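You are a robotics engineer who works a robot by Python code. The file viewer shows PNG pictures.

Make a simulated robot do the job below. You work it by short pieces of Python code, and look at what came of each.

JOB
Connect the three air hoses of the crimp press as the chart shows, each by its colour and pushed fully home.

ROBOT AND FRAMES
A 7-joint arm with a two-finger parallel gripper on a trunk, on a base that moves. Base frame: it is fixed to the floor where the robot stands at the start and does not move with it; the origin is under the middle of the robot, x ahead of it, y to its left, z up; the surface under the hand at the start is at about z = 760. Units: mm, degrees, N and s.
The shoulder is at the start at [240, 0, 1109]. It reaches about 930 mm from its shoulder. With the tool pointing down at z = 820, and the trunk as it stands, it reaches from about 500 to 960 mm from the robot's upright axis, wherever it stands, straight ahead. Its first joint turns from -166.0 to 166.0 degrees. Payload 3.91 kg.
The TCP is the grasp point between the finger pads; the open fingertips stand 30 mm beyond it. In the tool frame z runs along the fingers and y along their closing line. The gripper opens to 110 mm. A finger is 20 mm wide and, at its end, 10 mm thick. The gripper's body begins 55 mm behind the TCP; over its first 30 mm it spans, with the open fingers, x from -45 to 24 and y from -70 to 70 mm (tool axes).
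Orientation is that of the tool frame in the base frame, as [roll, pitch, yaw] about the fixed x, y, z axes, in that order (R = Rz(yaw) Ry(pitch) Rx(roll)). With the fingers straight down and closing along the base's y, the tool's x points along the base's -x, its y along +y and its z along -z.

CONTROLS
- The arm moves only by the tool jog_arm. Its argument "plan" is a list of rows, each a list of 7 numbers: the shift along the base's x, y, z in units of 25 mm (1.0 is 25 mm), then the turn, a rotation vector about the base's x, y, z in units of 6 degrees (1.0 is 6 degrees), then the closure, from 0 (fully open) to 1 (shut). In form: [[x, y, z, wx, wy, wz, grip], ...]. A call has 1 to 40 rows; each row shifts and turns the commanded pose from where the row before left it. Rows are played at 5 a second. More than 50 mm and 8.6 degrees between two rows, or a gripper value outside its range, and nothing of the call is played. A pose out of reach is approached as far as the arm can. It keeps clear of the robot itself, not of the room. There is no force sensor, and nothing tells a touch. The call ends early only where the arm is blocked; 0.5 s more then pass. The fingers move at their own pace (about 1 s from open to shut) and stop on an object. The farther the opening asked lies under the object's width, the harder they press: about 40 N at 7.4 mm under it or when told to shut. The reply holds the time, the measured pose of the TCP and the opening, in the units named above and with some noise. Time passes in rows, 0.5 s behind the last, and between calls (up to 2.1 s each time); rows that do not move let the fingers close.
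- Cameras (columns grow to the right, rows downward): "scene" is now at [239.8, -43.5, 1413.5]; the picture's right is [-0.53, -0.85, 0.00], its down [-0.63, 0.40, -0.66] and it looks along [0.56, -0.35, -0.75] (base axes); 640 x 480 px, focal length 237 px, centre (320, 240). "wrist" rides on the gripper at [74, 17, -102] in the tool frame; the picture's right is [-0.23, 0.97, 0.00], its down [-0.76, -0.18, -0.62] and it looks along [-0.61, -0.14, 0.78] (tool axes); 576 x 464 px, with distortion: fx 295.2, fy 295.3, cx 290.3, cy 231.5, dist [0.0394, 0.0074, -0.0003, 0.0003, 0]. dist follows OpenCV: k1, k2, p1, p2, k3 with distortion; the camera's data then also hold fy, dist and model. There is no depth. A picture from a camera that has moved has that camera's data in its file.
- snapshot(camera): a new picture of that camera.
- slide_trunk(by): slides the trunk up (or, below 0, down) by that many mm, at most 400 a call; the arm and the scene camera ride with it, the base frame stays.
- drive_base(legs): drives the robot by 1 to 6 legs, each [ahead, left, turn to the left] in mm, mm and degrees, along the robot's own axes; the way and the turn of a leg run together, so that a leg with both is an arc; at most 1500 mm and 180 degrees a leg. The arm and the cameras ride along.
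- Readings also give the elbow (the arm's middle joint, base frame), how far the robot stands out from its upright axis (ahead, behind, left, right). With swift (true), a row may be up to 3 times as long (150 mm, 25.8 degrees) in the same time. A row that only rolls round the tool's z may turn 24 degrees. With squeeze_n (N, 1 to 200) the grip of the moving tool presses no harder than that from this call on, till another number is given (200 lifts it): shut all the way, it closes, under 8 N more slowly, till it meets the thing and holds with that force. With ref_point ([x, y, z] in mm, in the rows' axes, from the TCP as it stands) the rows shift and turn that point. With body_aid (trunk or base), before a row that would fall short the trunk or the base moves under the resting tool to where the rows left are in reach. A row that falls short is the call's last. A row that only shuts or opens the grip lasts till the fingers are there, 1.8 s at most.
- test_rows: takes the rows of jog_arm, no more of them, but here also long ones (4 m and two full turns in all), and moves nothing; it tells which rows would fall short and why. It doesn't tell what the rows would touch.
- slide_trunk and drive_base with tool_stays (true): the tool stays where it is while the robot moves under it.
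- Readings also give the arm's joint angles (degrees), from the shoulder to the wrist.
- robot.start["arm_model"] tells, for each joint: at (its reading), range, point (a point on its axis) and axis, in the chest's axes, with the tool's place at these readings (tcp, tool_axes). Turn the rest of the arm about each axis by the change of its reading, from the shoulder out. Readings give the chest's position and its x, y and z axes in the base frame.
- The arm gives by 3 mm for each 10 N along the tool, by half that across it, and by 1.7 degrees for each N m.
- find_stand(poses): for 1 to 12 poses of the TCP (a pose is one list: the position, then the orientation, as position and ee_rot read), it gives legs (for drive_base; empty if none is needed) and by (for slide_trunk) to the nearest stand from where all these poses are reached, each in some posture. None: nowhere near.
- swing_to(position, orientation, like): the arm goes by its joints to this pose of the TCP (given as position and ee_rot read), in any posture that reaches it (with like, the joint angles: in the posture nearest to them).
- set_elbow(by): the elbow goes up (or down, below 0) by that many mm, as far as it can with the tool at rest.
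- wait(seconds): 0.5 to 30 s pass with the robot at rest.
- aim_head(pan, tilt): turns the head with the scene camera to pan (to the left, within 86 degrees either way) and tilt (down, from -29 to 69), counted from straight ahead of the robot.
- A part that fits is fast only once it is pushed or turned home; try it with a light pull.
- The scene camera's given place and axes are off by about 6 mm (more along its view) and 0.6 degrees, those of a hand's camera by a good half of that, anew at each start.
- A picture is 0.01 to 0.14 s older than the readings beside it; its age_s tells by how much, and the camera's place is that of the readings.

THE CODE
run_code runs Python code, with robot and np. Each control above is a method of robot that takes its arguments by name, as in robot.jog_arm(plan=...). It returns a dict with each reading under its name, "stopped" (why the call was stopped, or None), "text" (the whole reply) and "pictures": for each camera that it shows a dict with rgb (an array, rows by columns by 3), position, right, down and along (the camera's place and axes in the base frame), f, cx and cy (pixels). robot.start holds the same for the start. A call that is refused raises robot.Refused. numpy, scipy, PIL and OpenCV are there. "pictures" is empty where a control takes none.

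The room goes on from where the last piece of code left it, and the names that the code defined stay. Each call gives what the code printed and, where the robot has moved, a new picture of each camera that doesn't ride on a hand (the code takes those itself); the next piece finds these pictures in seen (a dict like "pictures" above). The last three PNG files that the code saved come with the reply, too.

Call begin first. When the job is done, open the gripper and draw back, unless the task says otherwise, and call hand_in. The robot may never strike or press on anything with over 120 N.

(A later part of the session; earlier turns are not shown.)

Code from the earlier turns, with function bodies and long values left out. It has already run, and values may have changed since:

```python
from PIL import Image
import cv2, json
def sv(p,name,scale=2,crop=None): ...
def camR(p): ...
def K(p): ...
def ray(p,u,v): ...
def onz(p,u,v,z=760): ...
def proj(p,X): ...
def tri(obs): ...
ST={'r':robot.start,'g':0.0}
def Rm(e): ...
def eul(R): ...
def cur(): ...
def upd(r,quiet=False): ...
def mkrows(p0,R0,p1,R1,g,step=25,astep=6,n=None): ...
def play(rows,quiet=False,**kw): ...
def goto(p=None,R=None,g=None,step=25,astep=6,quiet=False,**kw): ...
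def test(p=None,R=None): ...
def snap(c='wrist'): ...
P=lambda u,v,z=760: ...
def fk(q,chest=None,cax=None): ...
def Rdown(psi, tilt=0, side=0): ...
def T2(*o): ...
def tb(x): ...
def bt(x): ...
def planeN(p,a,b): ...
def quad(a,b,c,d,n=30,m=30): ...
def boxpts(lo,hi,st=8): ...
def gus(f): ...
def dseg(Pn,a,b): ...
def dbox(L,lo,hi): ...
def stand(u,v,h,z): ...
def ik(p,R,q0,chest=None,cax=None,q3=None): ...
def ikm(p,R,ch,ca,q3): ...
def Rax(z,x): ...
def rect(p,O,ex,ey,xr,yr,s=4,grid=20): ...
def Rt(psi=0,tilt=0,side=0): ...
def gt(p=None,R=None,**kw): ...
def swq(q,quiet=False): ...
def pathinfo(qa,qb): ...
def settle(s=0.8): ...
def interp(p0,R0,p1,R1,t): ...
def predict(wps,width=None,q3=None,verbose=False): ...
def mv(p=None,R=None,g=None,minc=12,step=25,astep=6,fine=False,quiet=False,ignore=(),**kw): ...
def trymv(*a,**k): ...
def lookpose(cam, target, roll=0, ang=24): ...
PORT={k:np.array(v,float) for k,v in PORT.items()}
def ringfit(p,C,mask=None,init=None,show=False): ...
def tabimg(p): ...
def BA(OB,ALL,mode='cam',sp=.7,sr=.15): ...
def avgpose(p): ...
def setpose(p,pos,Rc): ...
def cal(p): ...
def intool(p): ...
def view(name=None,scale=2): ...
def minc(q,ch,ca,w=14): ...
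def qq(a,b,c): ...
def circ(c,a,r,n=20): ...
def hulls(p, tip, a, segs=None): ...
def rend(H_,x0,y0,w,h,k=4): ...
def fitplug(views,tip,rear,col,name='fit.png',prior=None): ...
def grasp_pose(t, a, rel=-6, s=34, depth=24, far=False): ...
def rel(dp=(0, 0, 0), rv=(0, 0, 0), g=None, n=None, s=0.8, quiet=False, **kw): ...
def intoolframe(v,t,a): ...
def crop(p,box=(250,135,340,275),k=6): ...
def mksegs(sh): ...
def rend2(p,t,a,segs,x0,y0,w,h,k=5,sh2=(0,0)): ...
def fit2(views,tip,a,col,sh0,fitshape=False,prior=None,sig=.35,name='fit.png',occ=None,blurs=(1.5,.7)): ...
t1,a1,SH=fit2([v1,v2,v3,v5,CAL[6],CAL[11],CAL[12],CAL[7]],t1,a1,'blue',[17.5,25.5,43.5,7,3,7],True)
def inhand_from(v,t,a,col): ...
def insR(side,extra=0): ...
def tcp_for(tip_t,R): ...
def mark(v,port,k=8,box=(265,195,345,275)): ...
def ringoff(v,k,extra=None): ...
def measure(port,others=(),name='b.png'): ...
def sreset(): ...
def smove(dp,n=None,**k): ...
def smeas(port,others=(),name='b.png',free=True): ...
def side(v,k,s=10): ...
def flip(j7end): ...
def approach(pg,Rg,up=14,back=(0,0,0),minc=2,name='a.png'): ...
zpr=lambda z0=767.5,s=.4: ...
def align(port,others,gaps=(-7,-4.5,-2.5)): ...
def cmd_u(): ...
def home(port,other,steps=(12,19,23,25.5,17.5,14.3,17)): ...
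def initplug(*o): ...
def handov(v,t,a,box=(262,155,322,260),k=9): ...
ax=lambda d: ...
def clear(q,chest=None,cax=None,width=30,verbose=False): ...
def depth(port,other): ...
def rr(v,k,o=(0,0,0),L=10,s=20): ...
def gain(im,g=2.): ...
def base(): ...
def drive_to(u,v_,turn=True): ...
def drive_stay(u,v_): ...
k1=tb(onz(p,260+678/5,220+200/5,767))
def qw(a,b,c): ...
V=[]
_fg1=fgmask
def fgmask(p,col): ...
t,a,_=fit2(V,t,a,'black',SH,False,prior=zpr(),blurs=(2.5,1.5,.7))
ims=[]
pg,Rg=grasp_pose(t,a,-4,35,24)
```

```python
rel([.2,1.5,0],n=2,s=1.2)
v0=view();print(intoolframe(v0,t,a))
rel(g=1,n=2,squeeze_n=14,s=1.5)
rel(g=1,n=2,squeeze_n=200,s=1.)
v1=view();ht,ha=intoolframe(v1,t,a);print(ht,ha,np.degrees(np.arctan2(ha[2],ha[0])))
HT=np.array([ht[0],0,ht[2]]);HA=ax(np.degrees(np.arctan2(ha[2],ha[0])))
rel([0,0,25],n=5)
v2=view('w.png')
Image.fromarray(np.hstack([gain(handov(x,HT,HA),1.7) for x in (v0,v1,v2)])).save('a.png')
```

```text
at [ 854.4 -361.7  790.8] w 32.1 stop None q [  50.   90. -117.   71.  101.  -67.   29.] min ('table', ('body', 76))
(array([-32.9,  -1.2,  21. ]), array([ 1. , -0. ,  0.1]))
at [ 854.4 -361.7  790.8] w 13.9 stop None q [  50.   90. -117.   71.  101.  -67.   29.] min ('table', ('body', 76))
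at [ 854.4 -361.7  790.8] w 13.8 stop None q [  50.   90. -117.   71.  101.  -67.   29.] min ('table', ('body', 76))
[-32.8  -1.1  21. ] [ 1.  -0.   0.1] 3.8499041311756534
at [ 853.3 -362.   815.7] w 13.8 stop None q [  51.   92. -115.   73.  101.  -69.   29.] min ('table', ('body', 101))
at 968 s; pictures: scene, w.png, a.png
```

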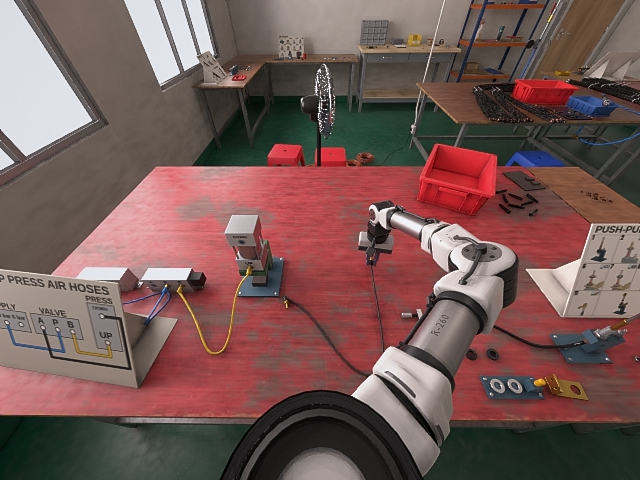

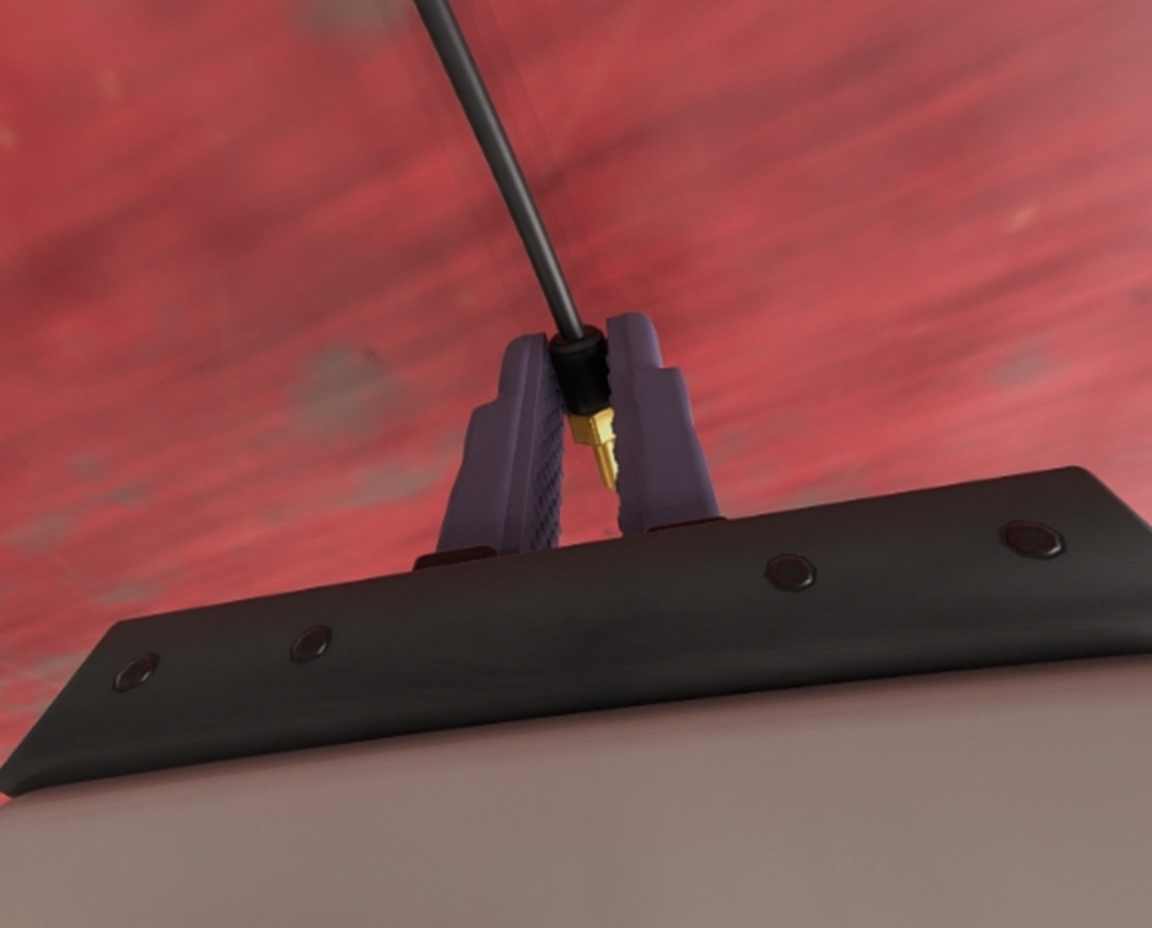

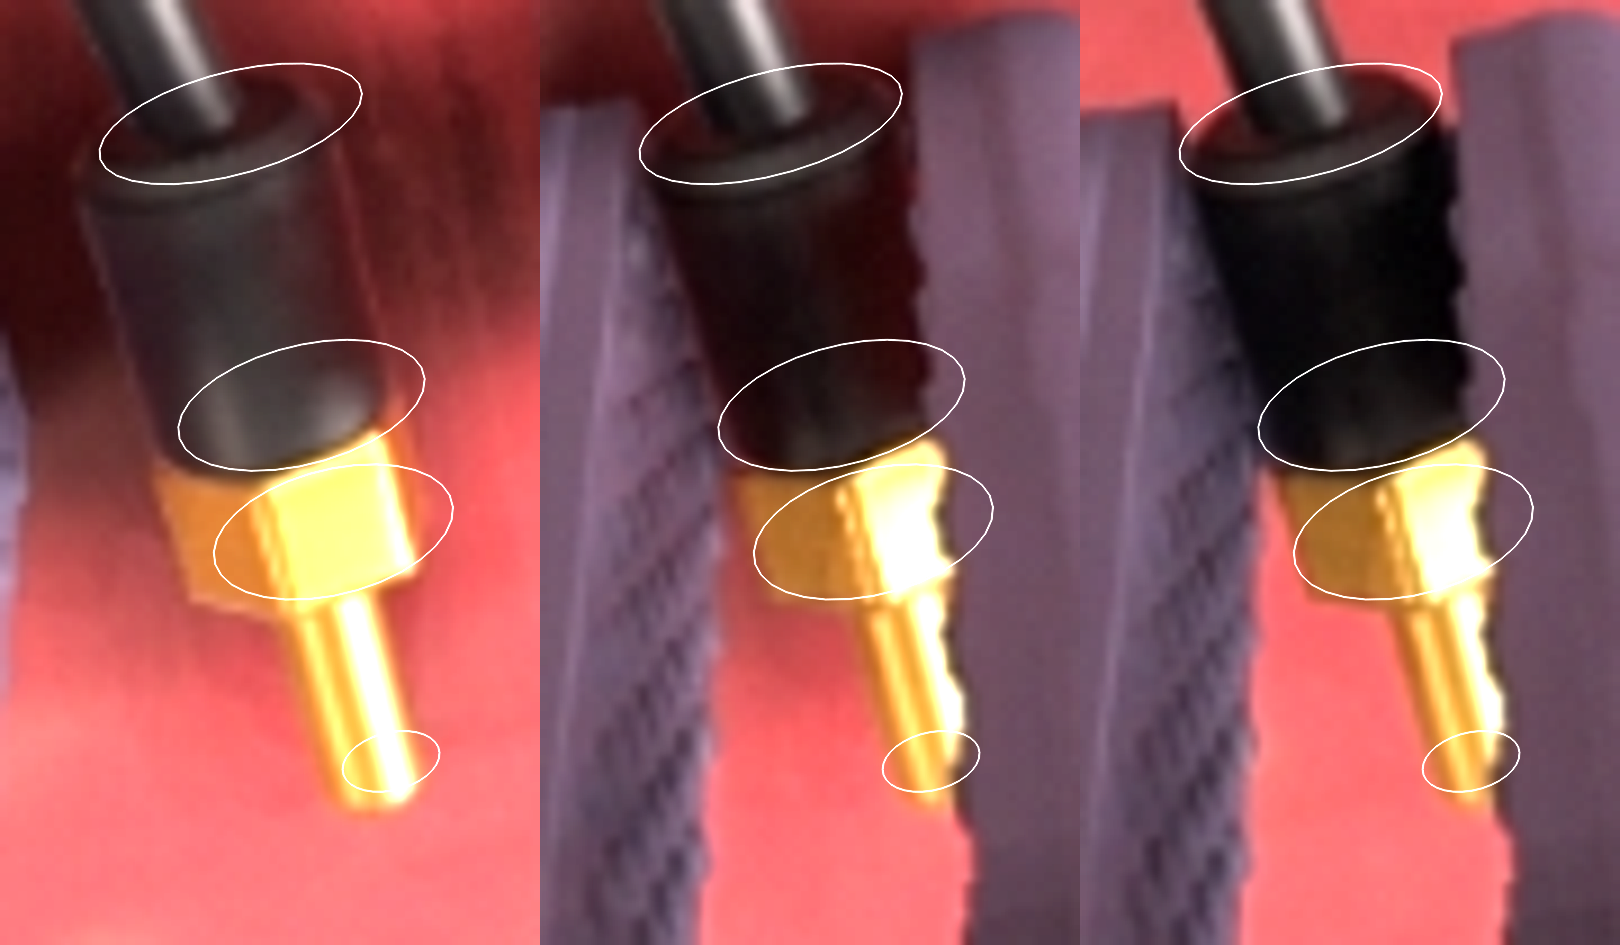

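```python
HT=np.array([-33.2,0,20.7]);HA=ax(4.0);HELD=True;REFK=(HT.copy(),HA.copy())
R6=Rt(-10,0,0)
mv([800,-360,1000],R6,minc=30,step=15)
mv([780,-370,1150],Rt(-10,8,0),minc=30,step=15)
p=snap('scene');sv(p,'s0.png',4,(240,170,480,400))
mv([830,-420,1280],Rt(-10,15,0),minc=30,step=12)
p=snap('scene');sv(p,'s.png',4,(240,170,480,400))
```

```text
at [ 798.8 -359.1  997.2] err [-1.2  0.9 -2.8] rerr [ 0.2  0.5 -0.1] w 13.7 q [  65.  108. -101.   93.  109.  -79.   35.] min ('press', ('body', 281))
at [ 781.7 -369.7 1154.3] err [1.7 0.3 4.3] rerr [-0.1 -0.3  0.2] w 13.7 q [ 73. 110. -79.  95. 106. -92.  36.] min ('press', ('body', 333))
at [ 827.4 -423.  1280. ] err [-2.6 -3.  -0. ] rerr [ 0.1 -0.1  0.2] w 13.7 q [  65.  115.  -72.   70.  103. -100.   22.] min ('table', ('elbow', 437))
at 980 s; pictures: scene, s0.png, s.png
```

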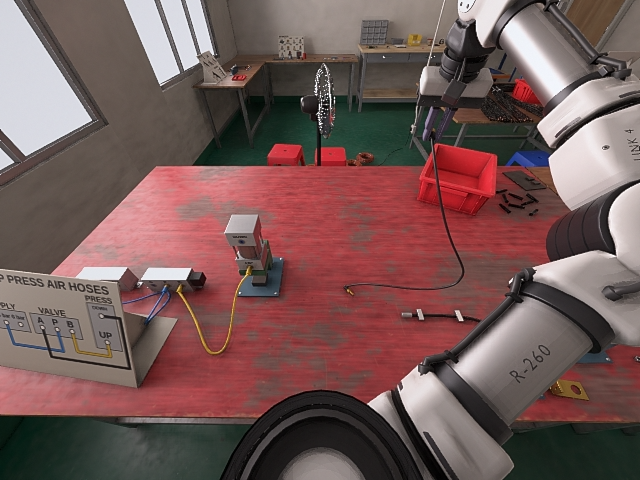

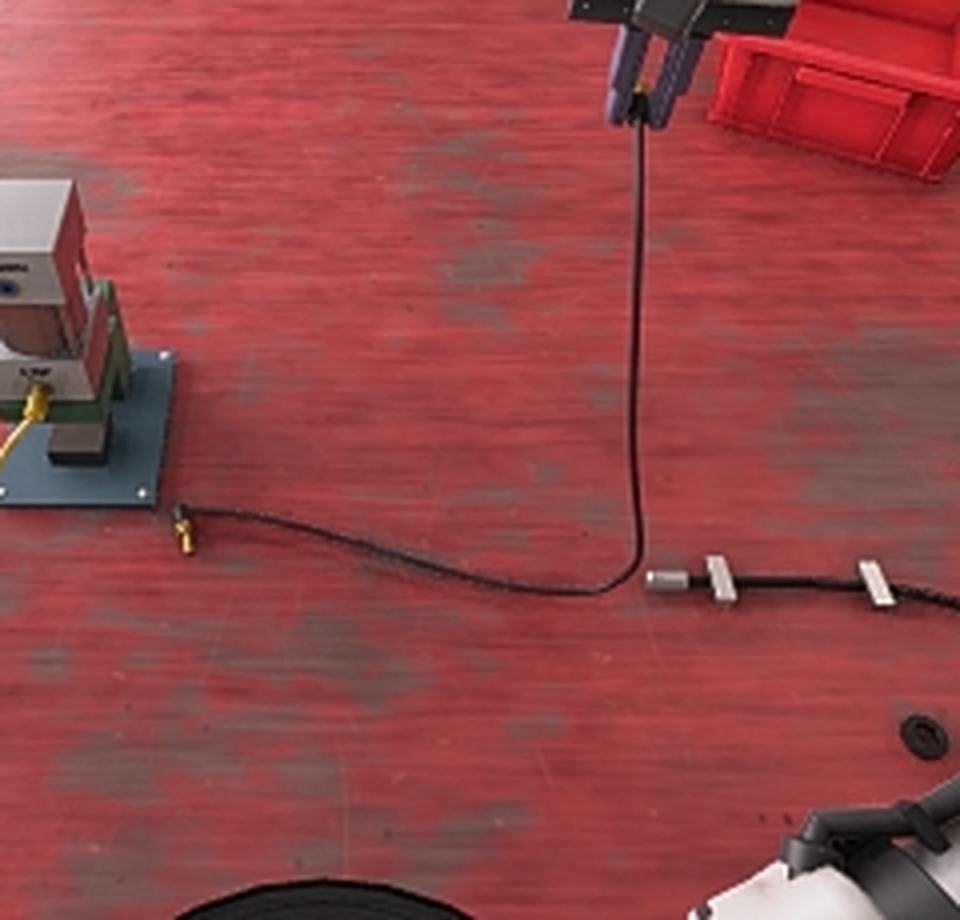

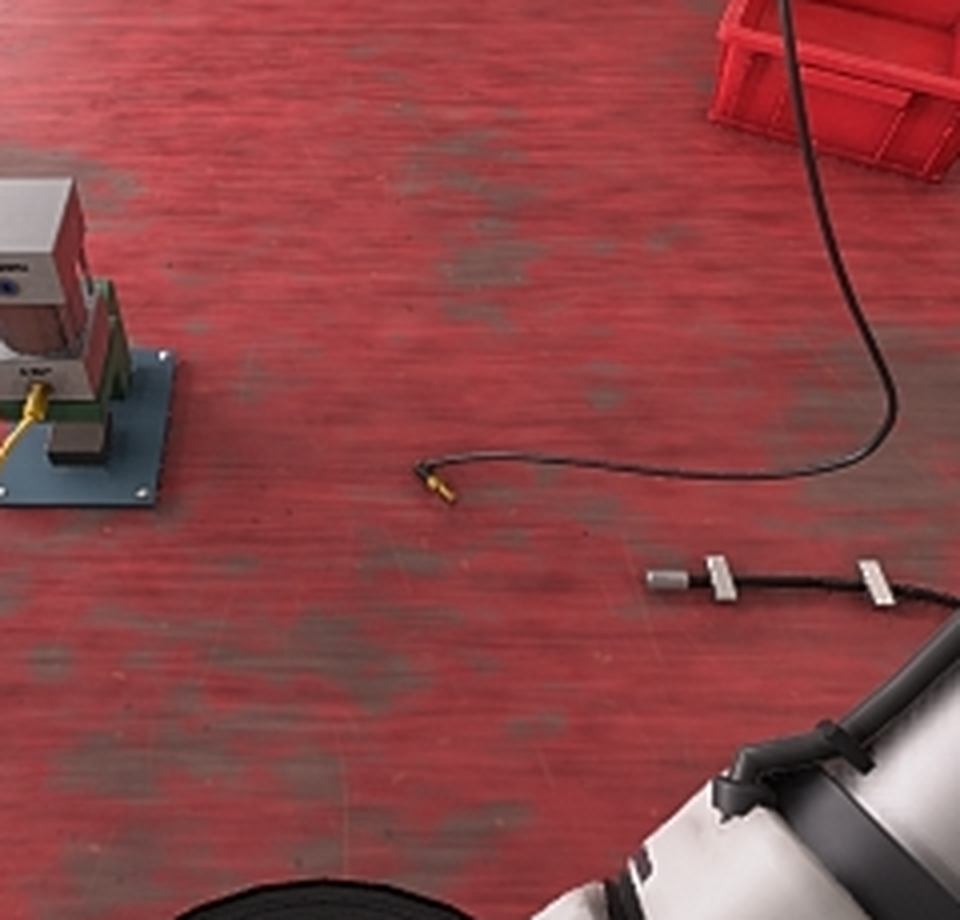

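```python
for tl in (35,50,65):
    R=Rt(-5,tl,0)
    print(tl,predict([(bt([800,-330,1420]),Rt(-5,tl*.8,0)),(bt([800,-280,1570]),R)]))
```

```text
35 ({'chart': ('upper', 518), 'press': ('upper', 435), 'valve': ('upper', 651), 'supply': ('upper', 817), 'table': ('elbow', 456)}, np.float64(40.046050619498985), array([  41.3,  124. ,  -35.5,   54.6,   71.1, -115. ,   21.8]))
50 ({'chart': ('upper', 518), 'press': ('upper', 439), 'valve': ('upper', 651), 'supply': ('upper', 817), 'table': ('elbow', 457)}, np.float64(0.005241525044730185), array([  43.9,  124. ,  -34.2,   60.3,   68.5, -109. ,   23.6]))
65 ({'chart': ('upper', 518), 'press': ('body', 445), 'valve': ('upper', 651), 'supply': ('upper', 817), 'table': ('elbow', 459)}, np.float64(0.0016063507796421053), array([ 61.7, 124. , -41.3,  77.8,  79.7, -86.8,  33.9]))
at 980 s; pictures: none, as the robot has not moved
```

```python
upd(robot.aim_head(pan=0,tilt=38),True)
mv([800,-350,1420],Rt(-5,42,0),minc=30,step=10,astep=3)
mv([810,-280,1565],Rt(-5,58,0),minc=30,step=10,astep=3)
upd(robot.wait(seconds=2),True)
p=snap('scene');sv(p,'s.png',2);print(ST['r']['width'])
```

```text
at [ 801.4 -348.  1419.4] err [ 1.4  2.  -0.6] rerr [-0.  -0.3 -0.3] w 13.7 q [ 68. 114. -48.  84.  90. -95.  31.] min ('table', ('elbow', 446))
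at [ 810.7 -280.6 1565.7] err [ 0.7 -0.6  0.7] rerr [ 0.2  0.5 -0.2] w 13.7 q [ 52. 123. -39.  69.  75. -97.  29.] min ('press', ('upper', 448))
13.7
at 993 s; pictures: scene, s.png
```

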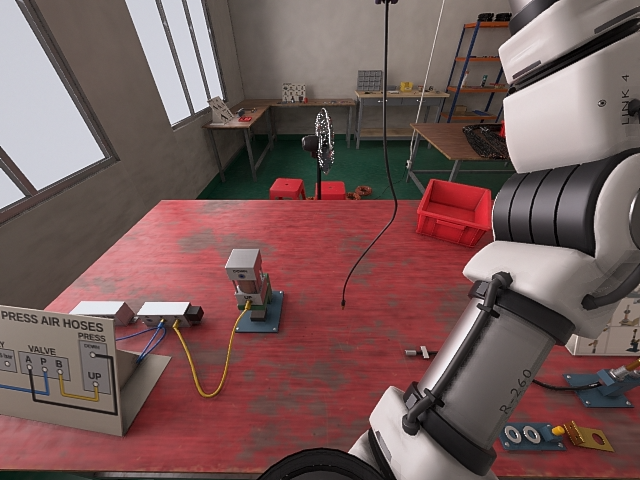

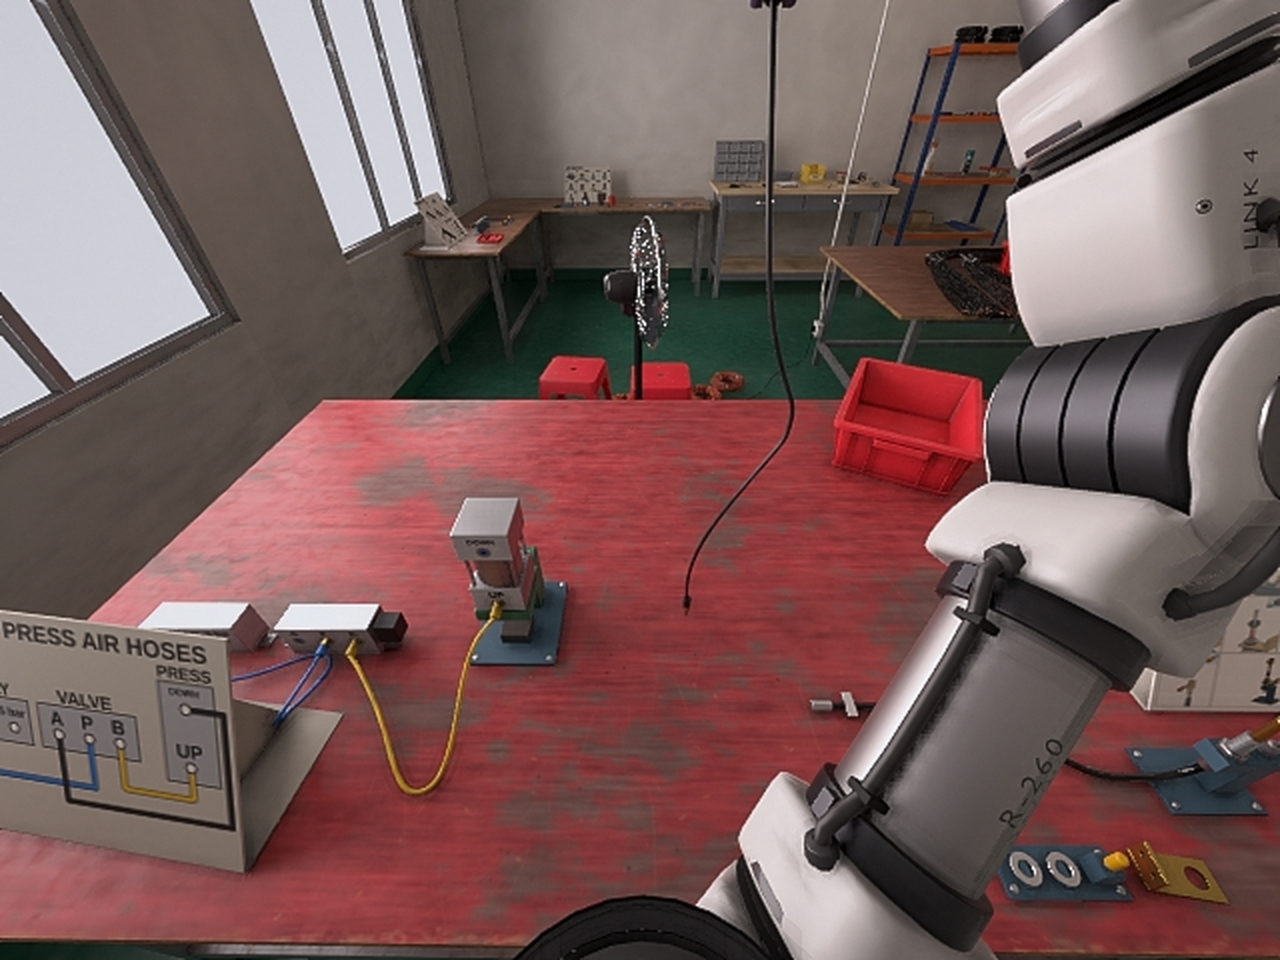

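```python
path=[((860,-310,1545),58),((760,-310,1480),50),((660,-290,1390),38),((590,-260,1290),22),((560,-200,1180),8)]
print(predict([(bt(np.array(x,float)),Rt(-5,tl,0)) for x,tl in path]))
for x,tl in path[:3]: mv(x,Rt(-5,tl,0),minc=30,step=10,astep=3)
p=snap('scene');sv(p,'s.png',4,(240,190,480,420))
```

```text
({'chart': ('body', 454), 'press': ('fing', 271), 'valve': ('fing', 554), 'supply': ('body', 750), 'table': ('elbow', 324)}, np.float64(0.001123144851889144), array([  67.2,   93.6,  -45.7,  136.1,  118.6, -115. ,   81.4]))
at [ 861.1 -309.1 1544. ] err [ 1.1  0.9 -1. ] rerr [-0.2 -0.7  0. ] w 13.7 q [ 48. 119. -40.  64.  68. -94.  23.] min ('press', ('upper', 440))
at [ 759.6 -310.5 1483. ] err [-0.4 -0.5  3. ] rerr [0.1 0.2 0.4] w 13.7 q [  60.  112.  -34.   88.   79. -106.   34.] min ('table', ('elbow', 437))
at [ 659.8 -291.1 1386.2] err [-0.2 -1.1 -3.8] rerr [-0.3  0.1 -0.2] w 13.7 q [  79.  111.  -36.  109.  102. -104.   48.] min ('press', ('fing', 422))
at 1007 s; pictures: scene, s.png
```

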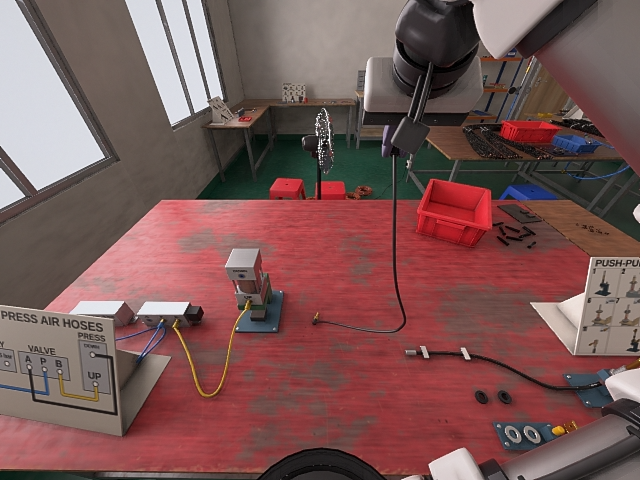

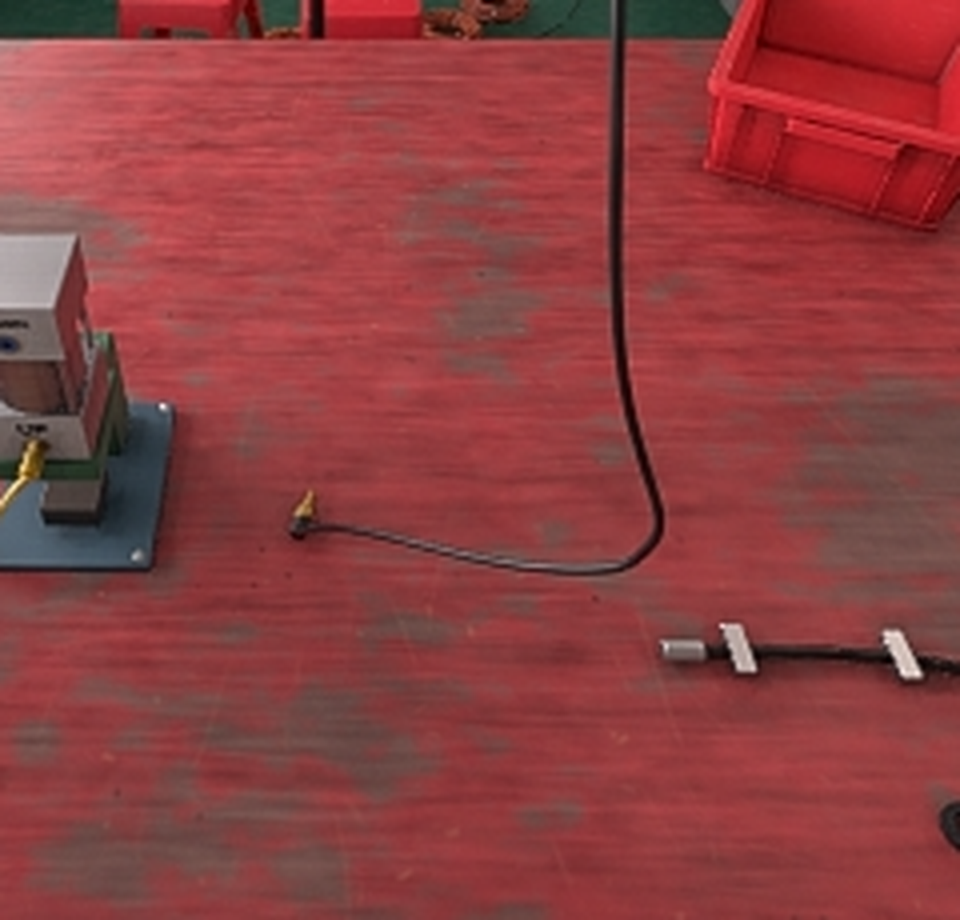

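```python
upd(robot.aim_head(pan=0,tilt=48),True)
path=[((570,-250,1330),32),((530,-150,1270),26),((520,-50,1190),18),((570,10,1110),8),((670,35,1040),-4)]
for i in range(len(path)):
    print(predict([(bt(np.array(x,float)),Rt(-3,tl,0)) for x,tl in path[:i+1]]))
for x,tl in path[:2]: mv(x,Rt(-3,tl,0),minc=30,step=10,astep=3)
p=snap('scene');sv(p,'s.png',4,(200,170,440,400))
```

```text
({'chart': ('upper', 518), 'press': ('fing', 383), 'valve': ('upper', 652), 'supply': ('upper', 818), 'table': ('elbow', 444)}, np.float64(0.0012760159894668307), array([109.3, 121.5, -32.4, 125.4, 128.4, -84.2,  45.2]))
({'chart': ('body', 463), 'press': ('fing', 310), 'valve': ('fing', 592), 'supply': ('fing', 766), 'table': ('elbow', 444)}, np.float64(0.0012760159894668307), array([ 88.1, 121.5, -30.4, 135.6, 129.1, -90.7,  72.9]))
({'chart': ('fing', 343), 'press': ('plug', 236), 'valve': ('fing', 480), 'supply': ('fing', 646), 'table': ('elbow', 444)}, np.float64(0.002767783997706262), array([ 57.3, 124. , -47.9, 139.2, 124.1, -89. ,  98.2]))
({'chart': ('body', 239), 'press': ('plug', 148), 'valve': ('fing', 368), 'supply': ('fing', 543), 'table': ('elbow', 285)}, np.float64(0.002767783997706262), array([  25.8,   88.7,  -61.1,  131.7,  101. , -115. ,  109.9]))
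({'chart': ('body', 187), 'press': ('plug', 43), 'valve': ('fing', 266), 'supply': ('body', 459), 'table': ('elbow', 213)}, np.float64(0.002767783997706262), array([  23.2,   77.7,  -67.7,  111.3,   90.4, -115. ,   90.5]))
at [ 570.8 -249.6 1332. ] err [0.8 0.4 2. ] rerr [0.  0.1 0.2] w 13.7 q [  87.  110.  -30.  125.  117. -104.   58.] min ('press', ('fing', 383))
at [ 531.  -148.9 1270.6] err [1.  1.1 0.6] rerr [ 0.4 -0.1 -0.1] w 13.7 q [  77.  115.  -31.  136.  125. -100.   80.] min ('press', ('fing', 309))
at 1017 s; pictures: scene, s.png
```

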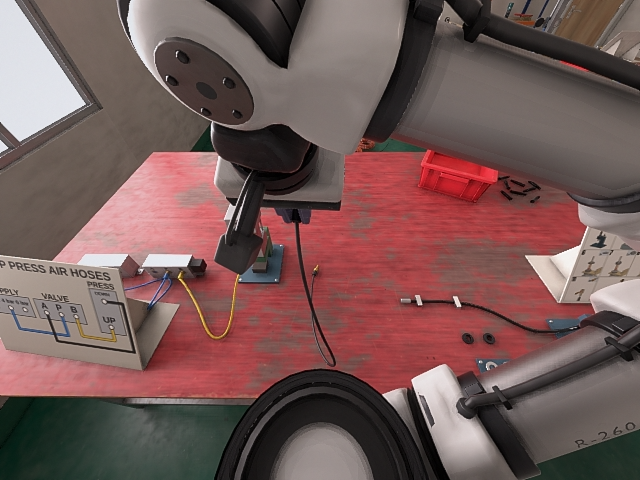

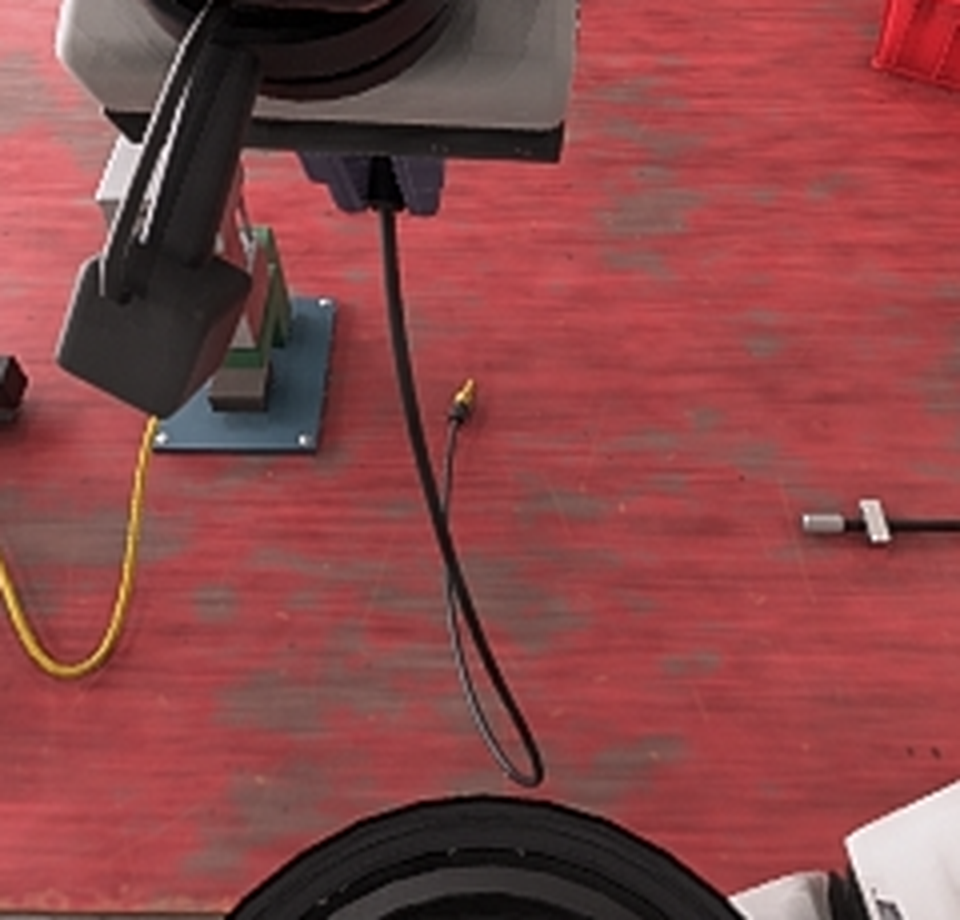

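```python
for x,tl in path[2:4]: mv(x,Rt(-3,tl,0),minc=30,step=10,astep=3)
p=snap('scene');sv(p,'s0.png',4,(200,170,440,400))
r=robot.set_elbow(by=60);upd(r,True);settle()
Ri=insR(0,0)
mv((670,35,1038),Ri,minc=30,step=10,astep=3)
v=view('w.png');Image.fromarray(gain(handov(v,HT,HA),1.7)).save('a.png')
```

```text
at [ 517.6  -49.8 1188.1] err [-2.4  0.2 -1.9] rerr [-0.3 -0.3 -0.4] w 13.7 q [ 48. 116. -48. 140. 120. -98. 105.] min ('press', ('plug', 237))
at [ 570.7    9.7 1111.2] err [ 0.7 -0.3  1.2] rerr [0.3 0.2 0.3] w 13.7 q [ 35. 108. -70. 132. 110. -94. 103.] min ('press', ('plug', 149))
at [ 672.5   36.5 1038.2] err [2.5 1.5 0.2] rerr [-0.1  0.  -0.2] w 13.7 q [ 29. 101. -85. 111. 106. -91.  84.] min ('press', ('plug', 40))
at 1030 s; pictures: scene, s0.png, w.png, a.png
```

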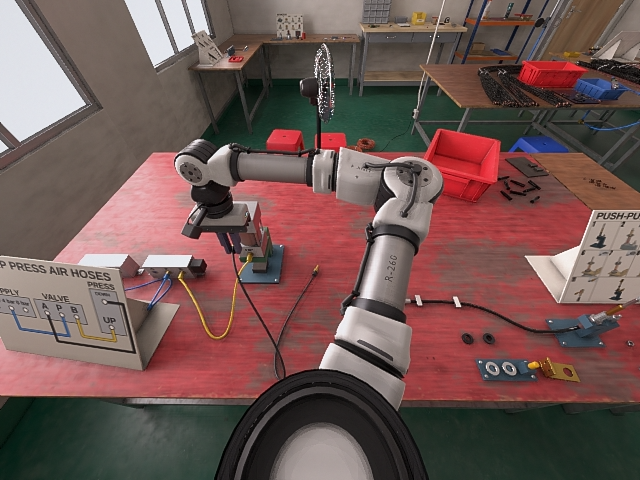

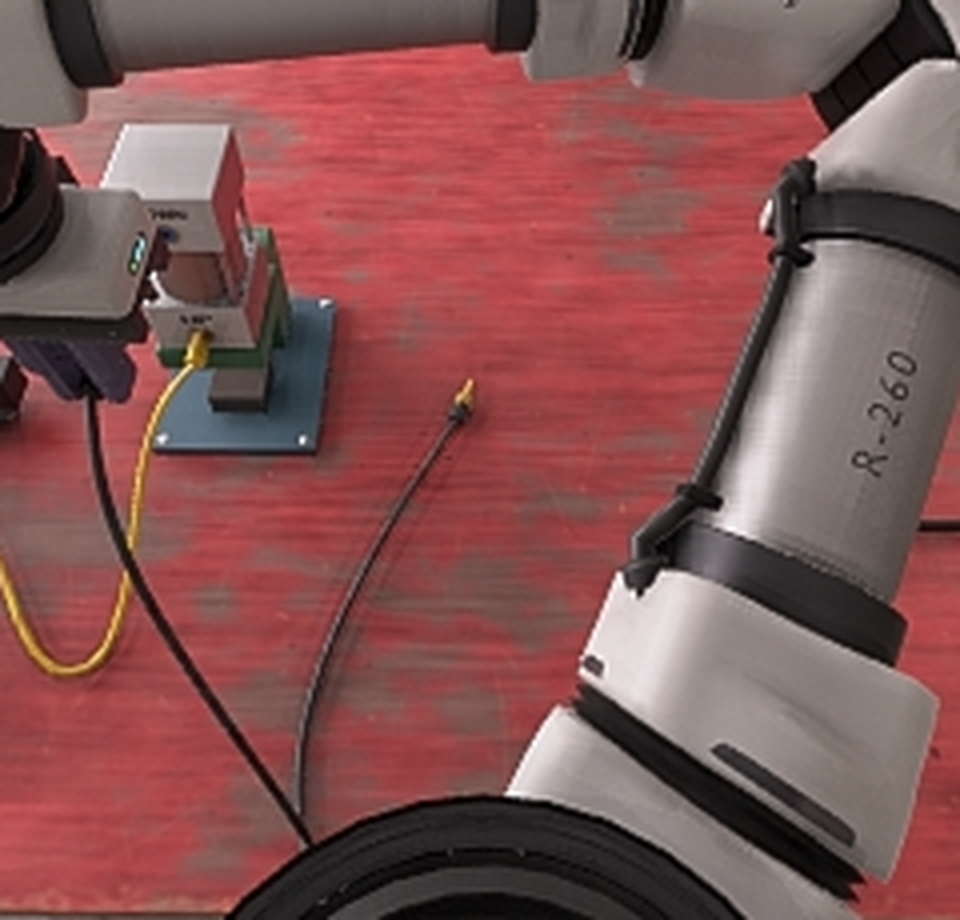

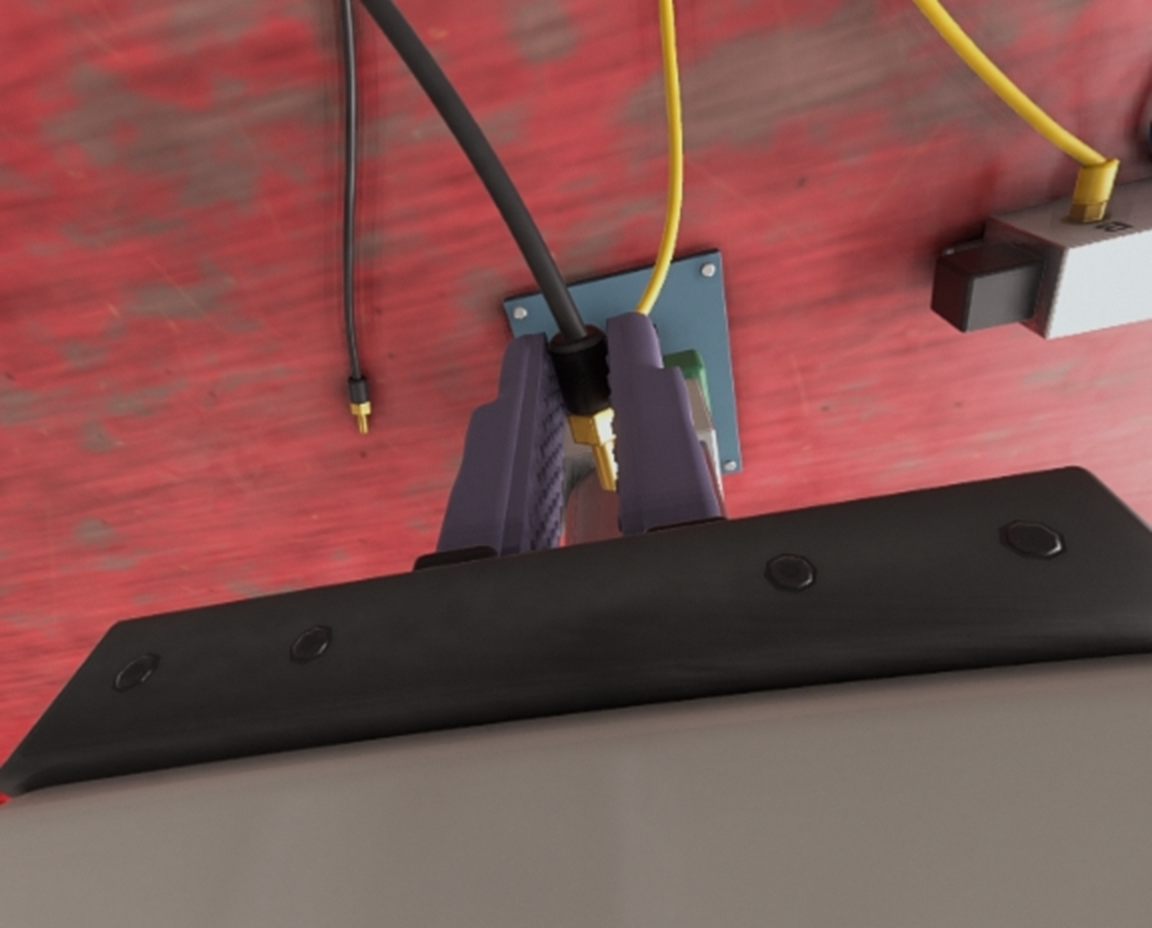

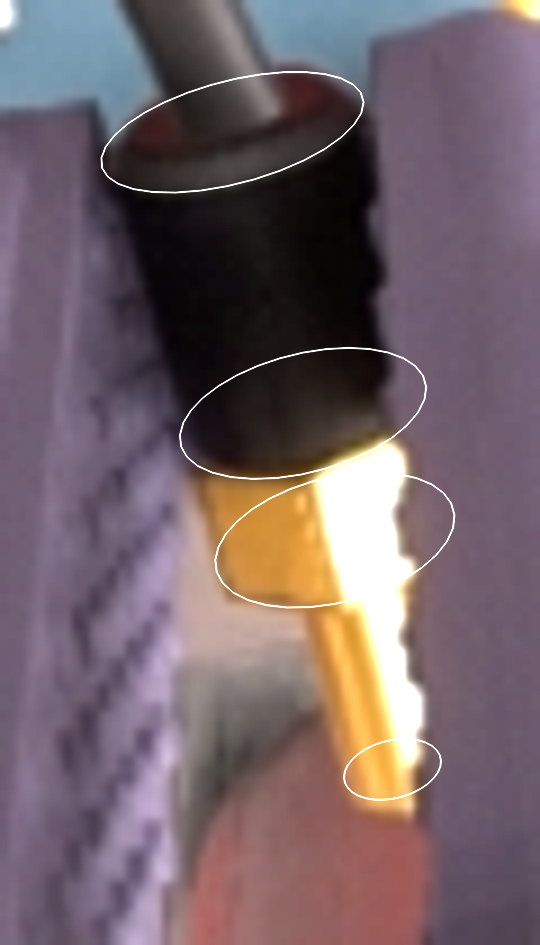

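```python
HT=np.array([-33.3,0,20.5]);HA=ax(4.3);Ri=insR(0,0)
mv(tcp_for(PORT['DOWN']+[-10,0,0],Ri),Ri,minc=6,step=8)
f=align('DOWN',())
v=view('w.png')
```

```text
at [ 702.7   33.2 1032.6] err [-0.4 -1.3 -1.8] rerr [-0.3  0.1  0.3] w 13.7 q [ 28. 100. -86. 105. 105. -92.  79.] min ('press', ('plug', 10))
  ring DOWN [-0. -0.] 0.03 0.26
tip-port by pose [-11.   -0.8  -1.6] by picture [-11.   -0.7  -1.6] dir [ 0.3 -0.1]
  commanded [-11.   -0.8  -1.6] FUSED [-11.   -0.7  -1.6]
  ring DOWN [-0.2 -0.2] 0.03 0.39
tip-port by pose [-7.5  0.3  0.2] by picture [-7.5  0.5  0.4] dir [ 0.3 -0.1]
  commanded [-7.2  0.2  0.1] FUSED [-7.2  0.5  0.1]
  ring DOWN [-0.5 -1. ] 0.02 0.3
tip-port by pose [-5.4 -0.9  0. ] by picture [-5.4 -0.4  1. ] dir [ 0.2 -0.1]
  commanded [-4.8 -0.5  0. ] FUSED [-4.7 -0.5  0.1]
  ring DOWN [-0.8  0.5] 0.02 0.28
tip-port by pose [-1.5 -0.3  0.2] by picture [-1.5  0.5 -0.3] dir [ 0.3 -0.1]
  commanded [-2.3 -0.1 -0. ] FUSED [-1.9  0.5  0.3]
at 1038 s; pictures: scene, b.png, w.png
```

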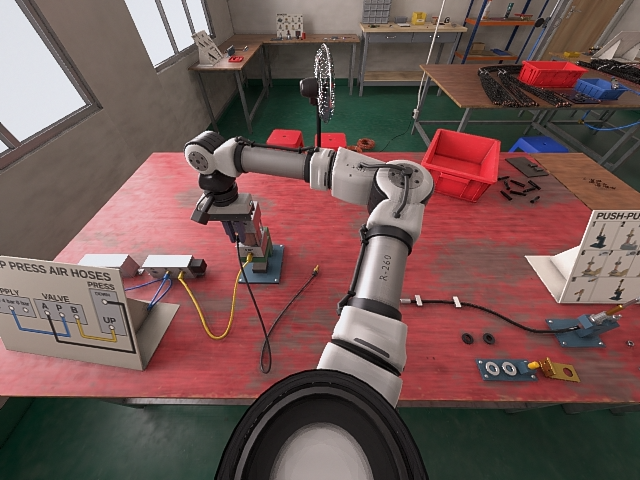

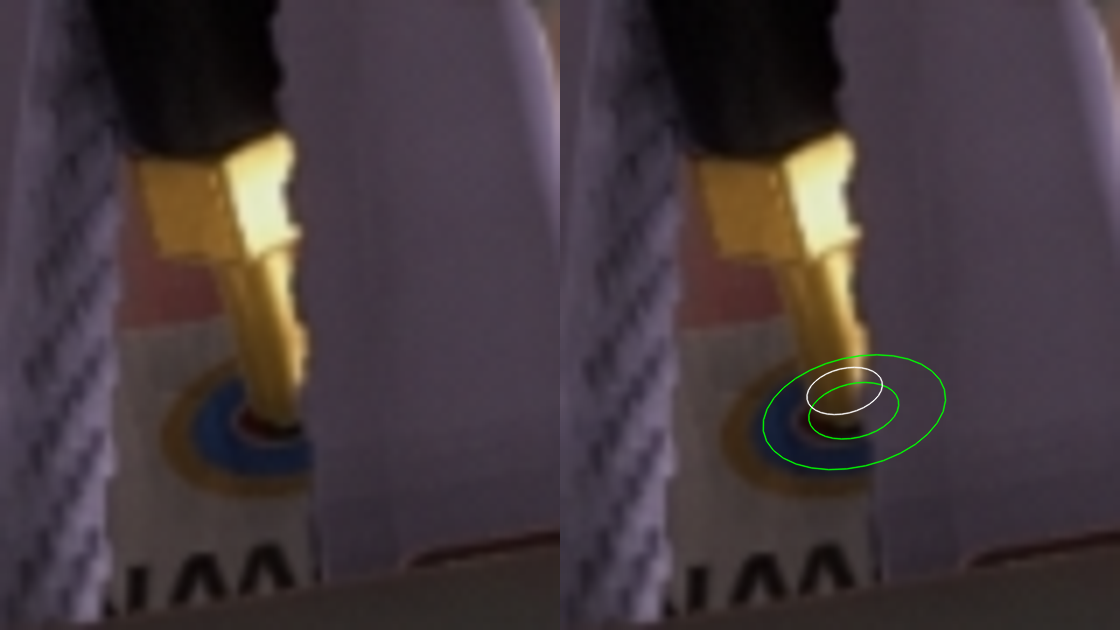

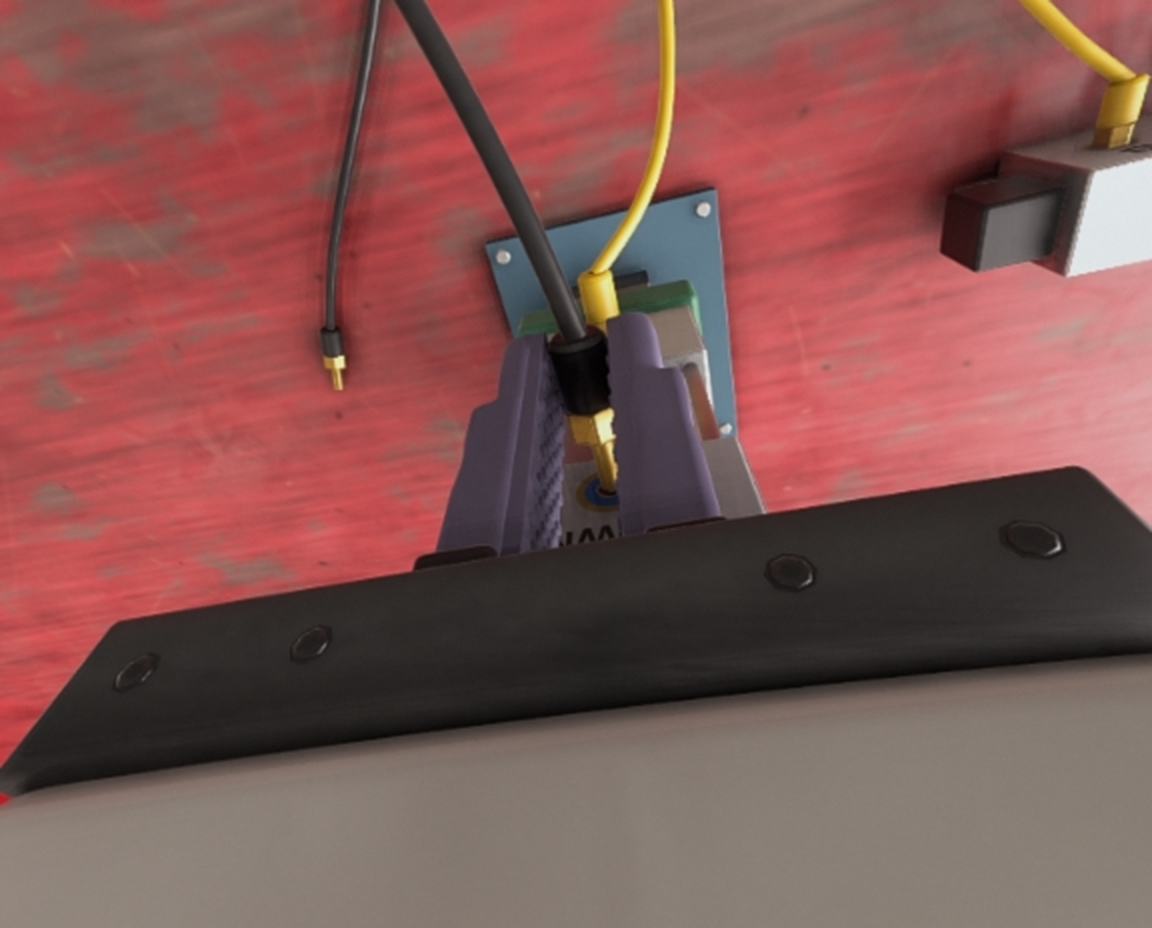

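```python
def steps(port,others,ds,box=(285,215,320,265)):
    ims=[]
    for d in ds:
        smove(d,n=2,s=1.2,quiet=True);v,e,e2=measure(port,others,None);print('I',round(e2[2]+1.17*e2[0],2),'cmd',round(cmd_u(),2));ims.append(gain(crop(v,box,11),1.5))
    Image.fromarray(np.hstack(ims)).save('a.png')
steps('DOWN',(),([0,-.9,-.2],[2.2,0,0],[2.5,0,0]))
```

```text
ring DOWN [-0.9 -0.8] 0.02 0.24
tip-port by pose [-3.  -1.6 -0.3] by picture [-3.  -0.7  0.5] dir [ 0.3 -0.1]
I -3.06 cmd -2.32
  ring DOWN [-0.6  0.9] 0.02 0.19
tip-port by pose [-0.5 -1.5  0.7] by picture [-0.5 -1.  -0.2] dir [ 0.3 -0.1]
I -0.71 cmd -0.12
  ring DOWN [-0.2  1.2] 0.02 0.22
tip-port by pose [ 2.2 -0.3  1. ] by picture [ 2.2 -0.1 -0.2] dir [ 0.3 -0.1]
I 2.38 cmd 2.38
at 1043 s; pictures: scene, a.png
```

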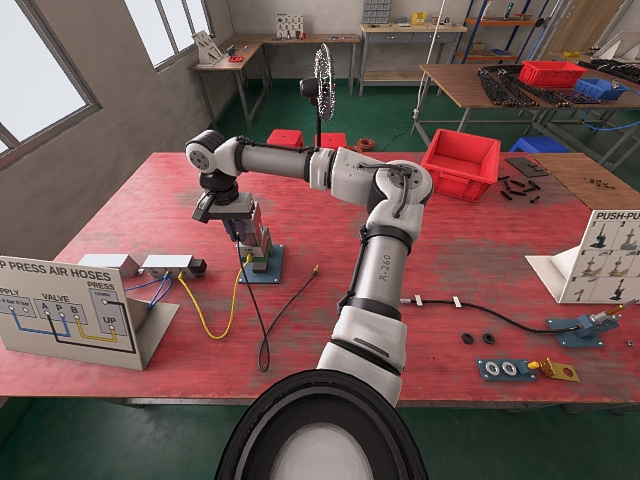

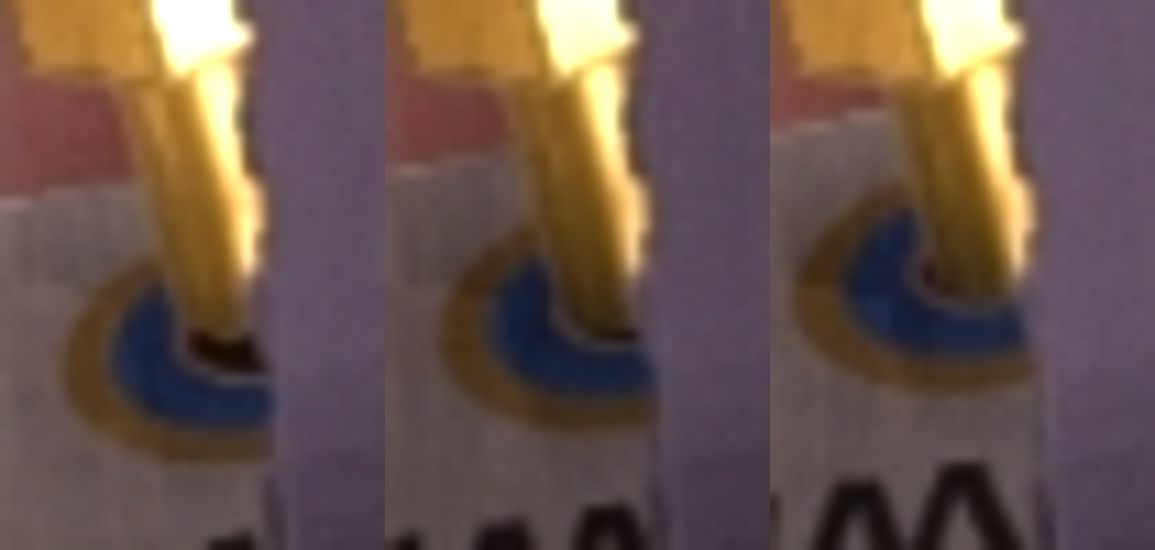

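```python
steps('DOWN',(),([3,0,-.3],[3,0,0]),(285,205,320,255))
```

```text
ring DOWN [ 0.2 -0.1] 0.02 0.25
tip-port by pose [3.8 0.3 0.3] by picture [3.8 0.1 0.4] dir [ 0.2 -0.1]
I 4.76 cmd 5.38
  ring DOWN [-0.4  0.4] 0.02 0.2
tip-port by pose [ 5.9 -0.5 -0. ] by picture [ 5.9 -0.1 -0.5] dir [ 0.3 -0.3]
I 6.4 cmd 8.38
at 1047 s; pictures: scene, a.png
```

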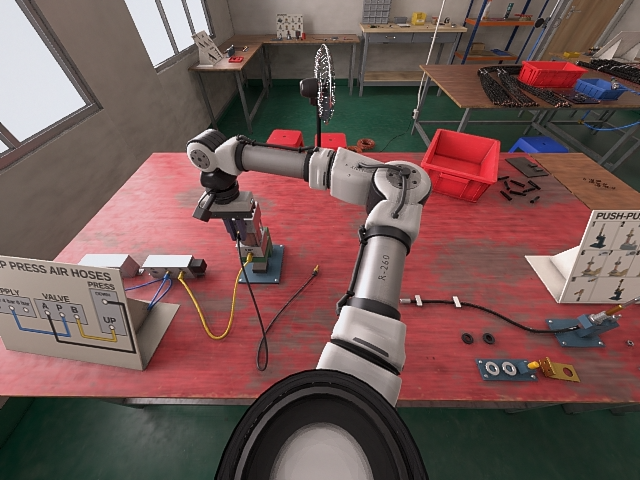

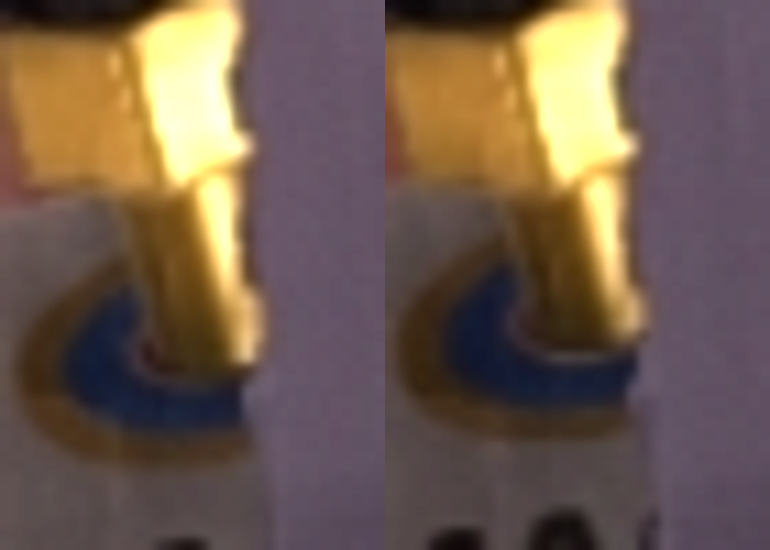

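```python
home('DOWN','DOWN',steps=(13,19.5,23.5,26,18.5,14.3,17.3))
```

```text
cmd 13.0 pose [10.4 -0.   0.7]  depth by picture nan
cmd 19.5 pose [12.7 -0.5  0.6]  depth by picture nan
cmd 23.5 pose [16.7  0.5  0.1]  depth by picture nan
cmd 26.0 pose [16.7  1.1  0. ]  depth by picture nan
cmd 18.5 pose [17.4  0.3  0.4]  depth by picture nan
cmd 14.3 pose [16.9  0.6  0.3]  depth by picture nan
cmd 17.3 pose [16.8  0.7  0.3]  depth by picture nan
at 1061 s; pictures: scene, a.png
```

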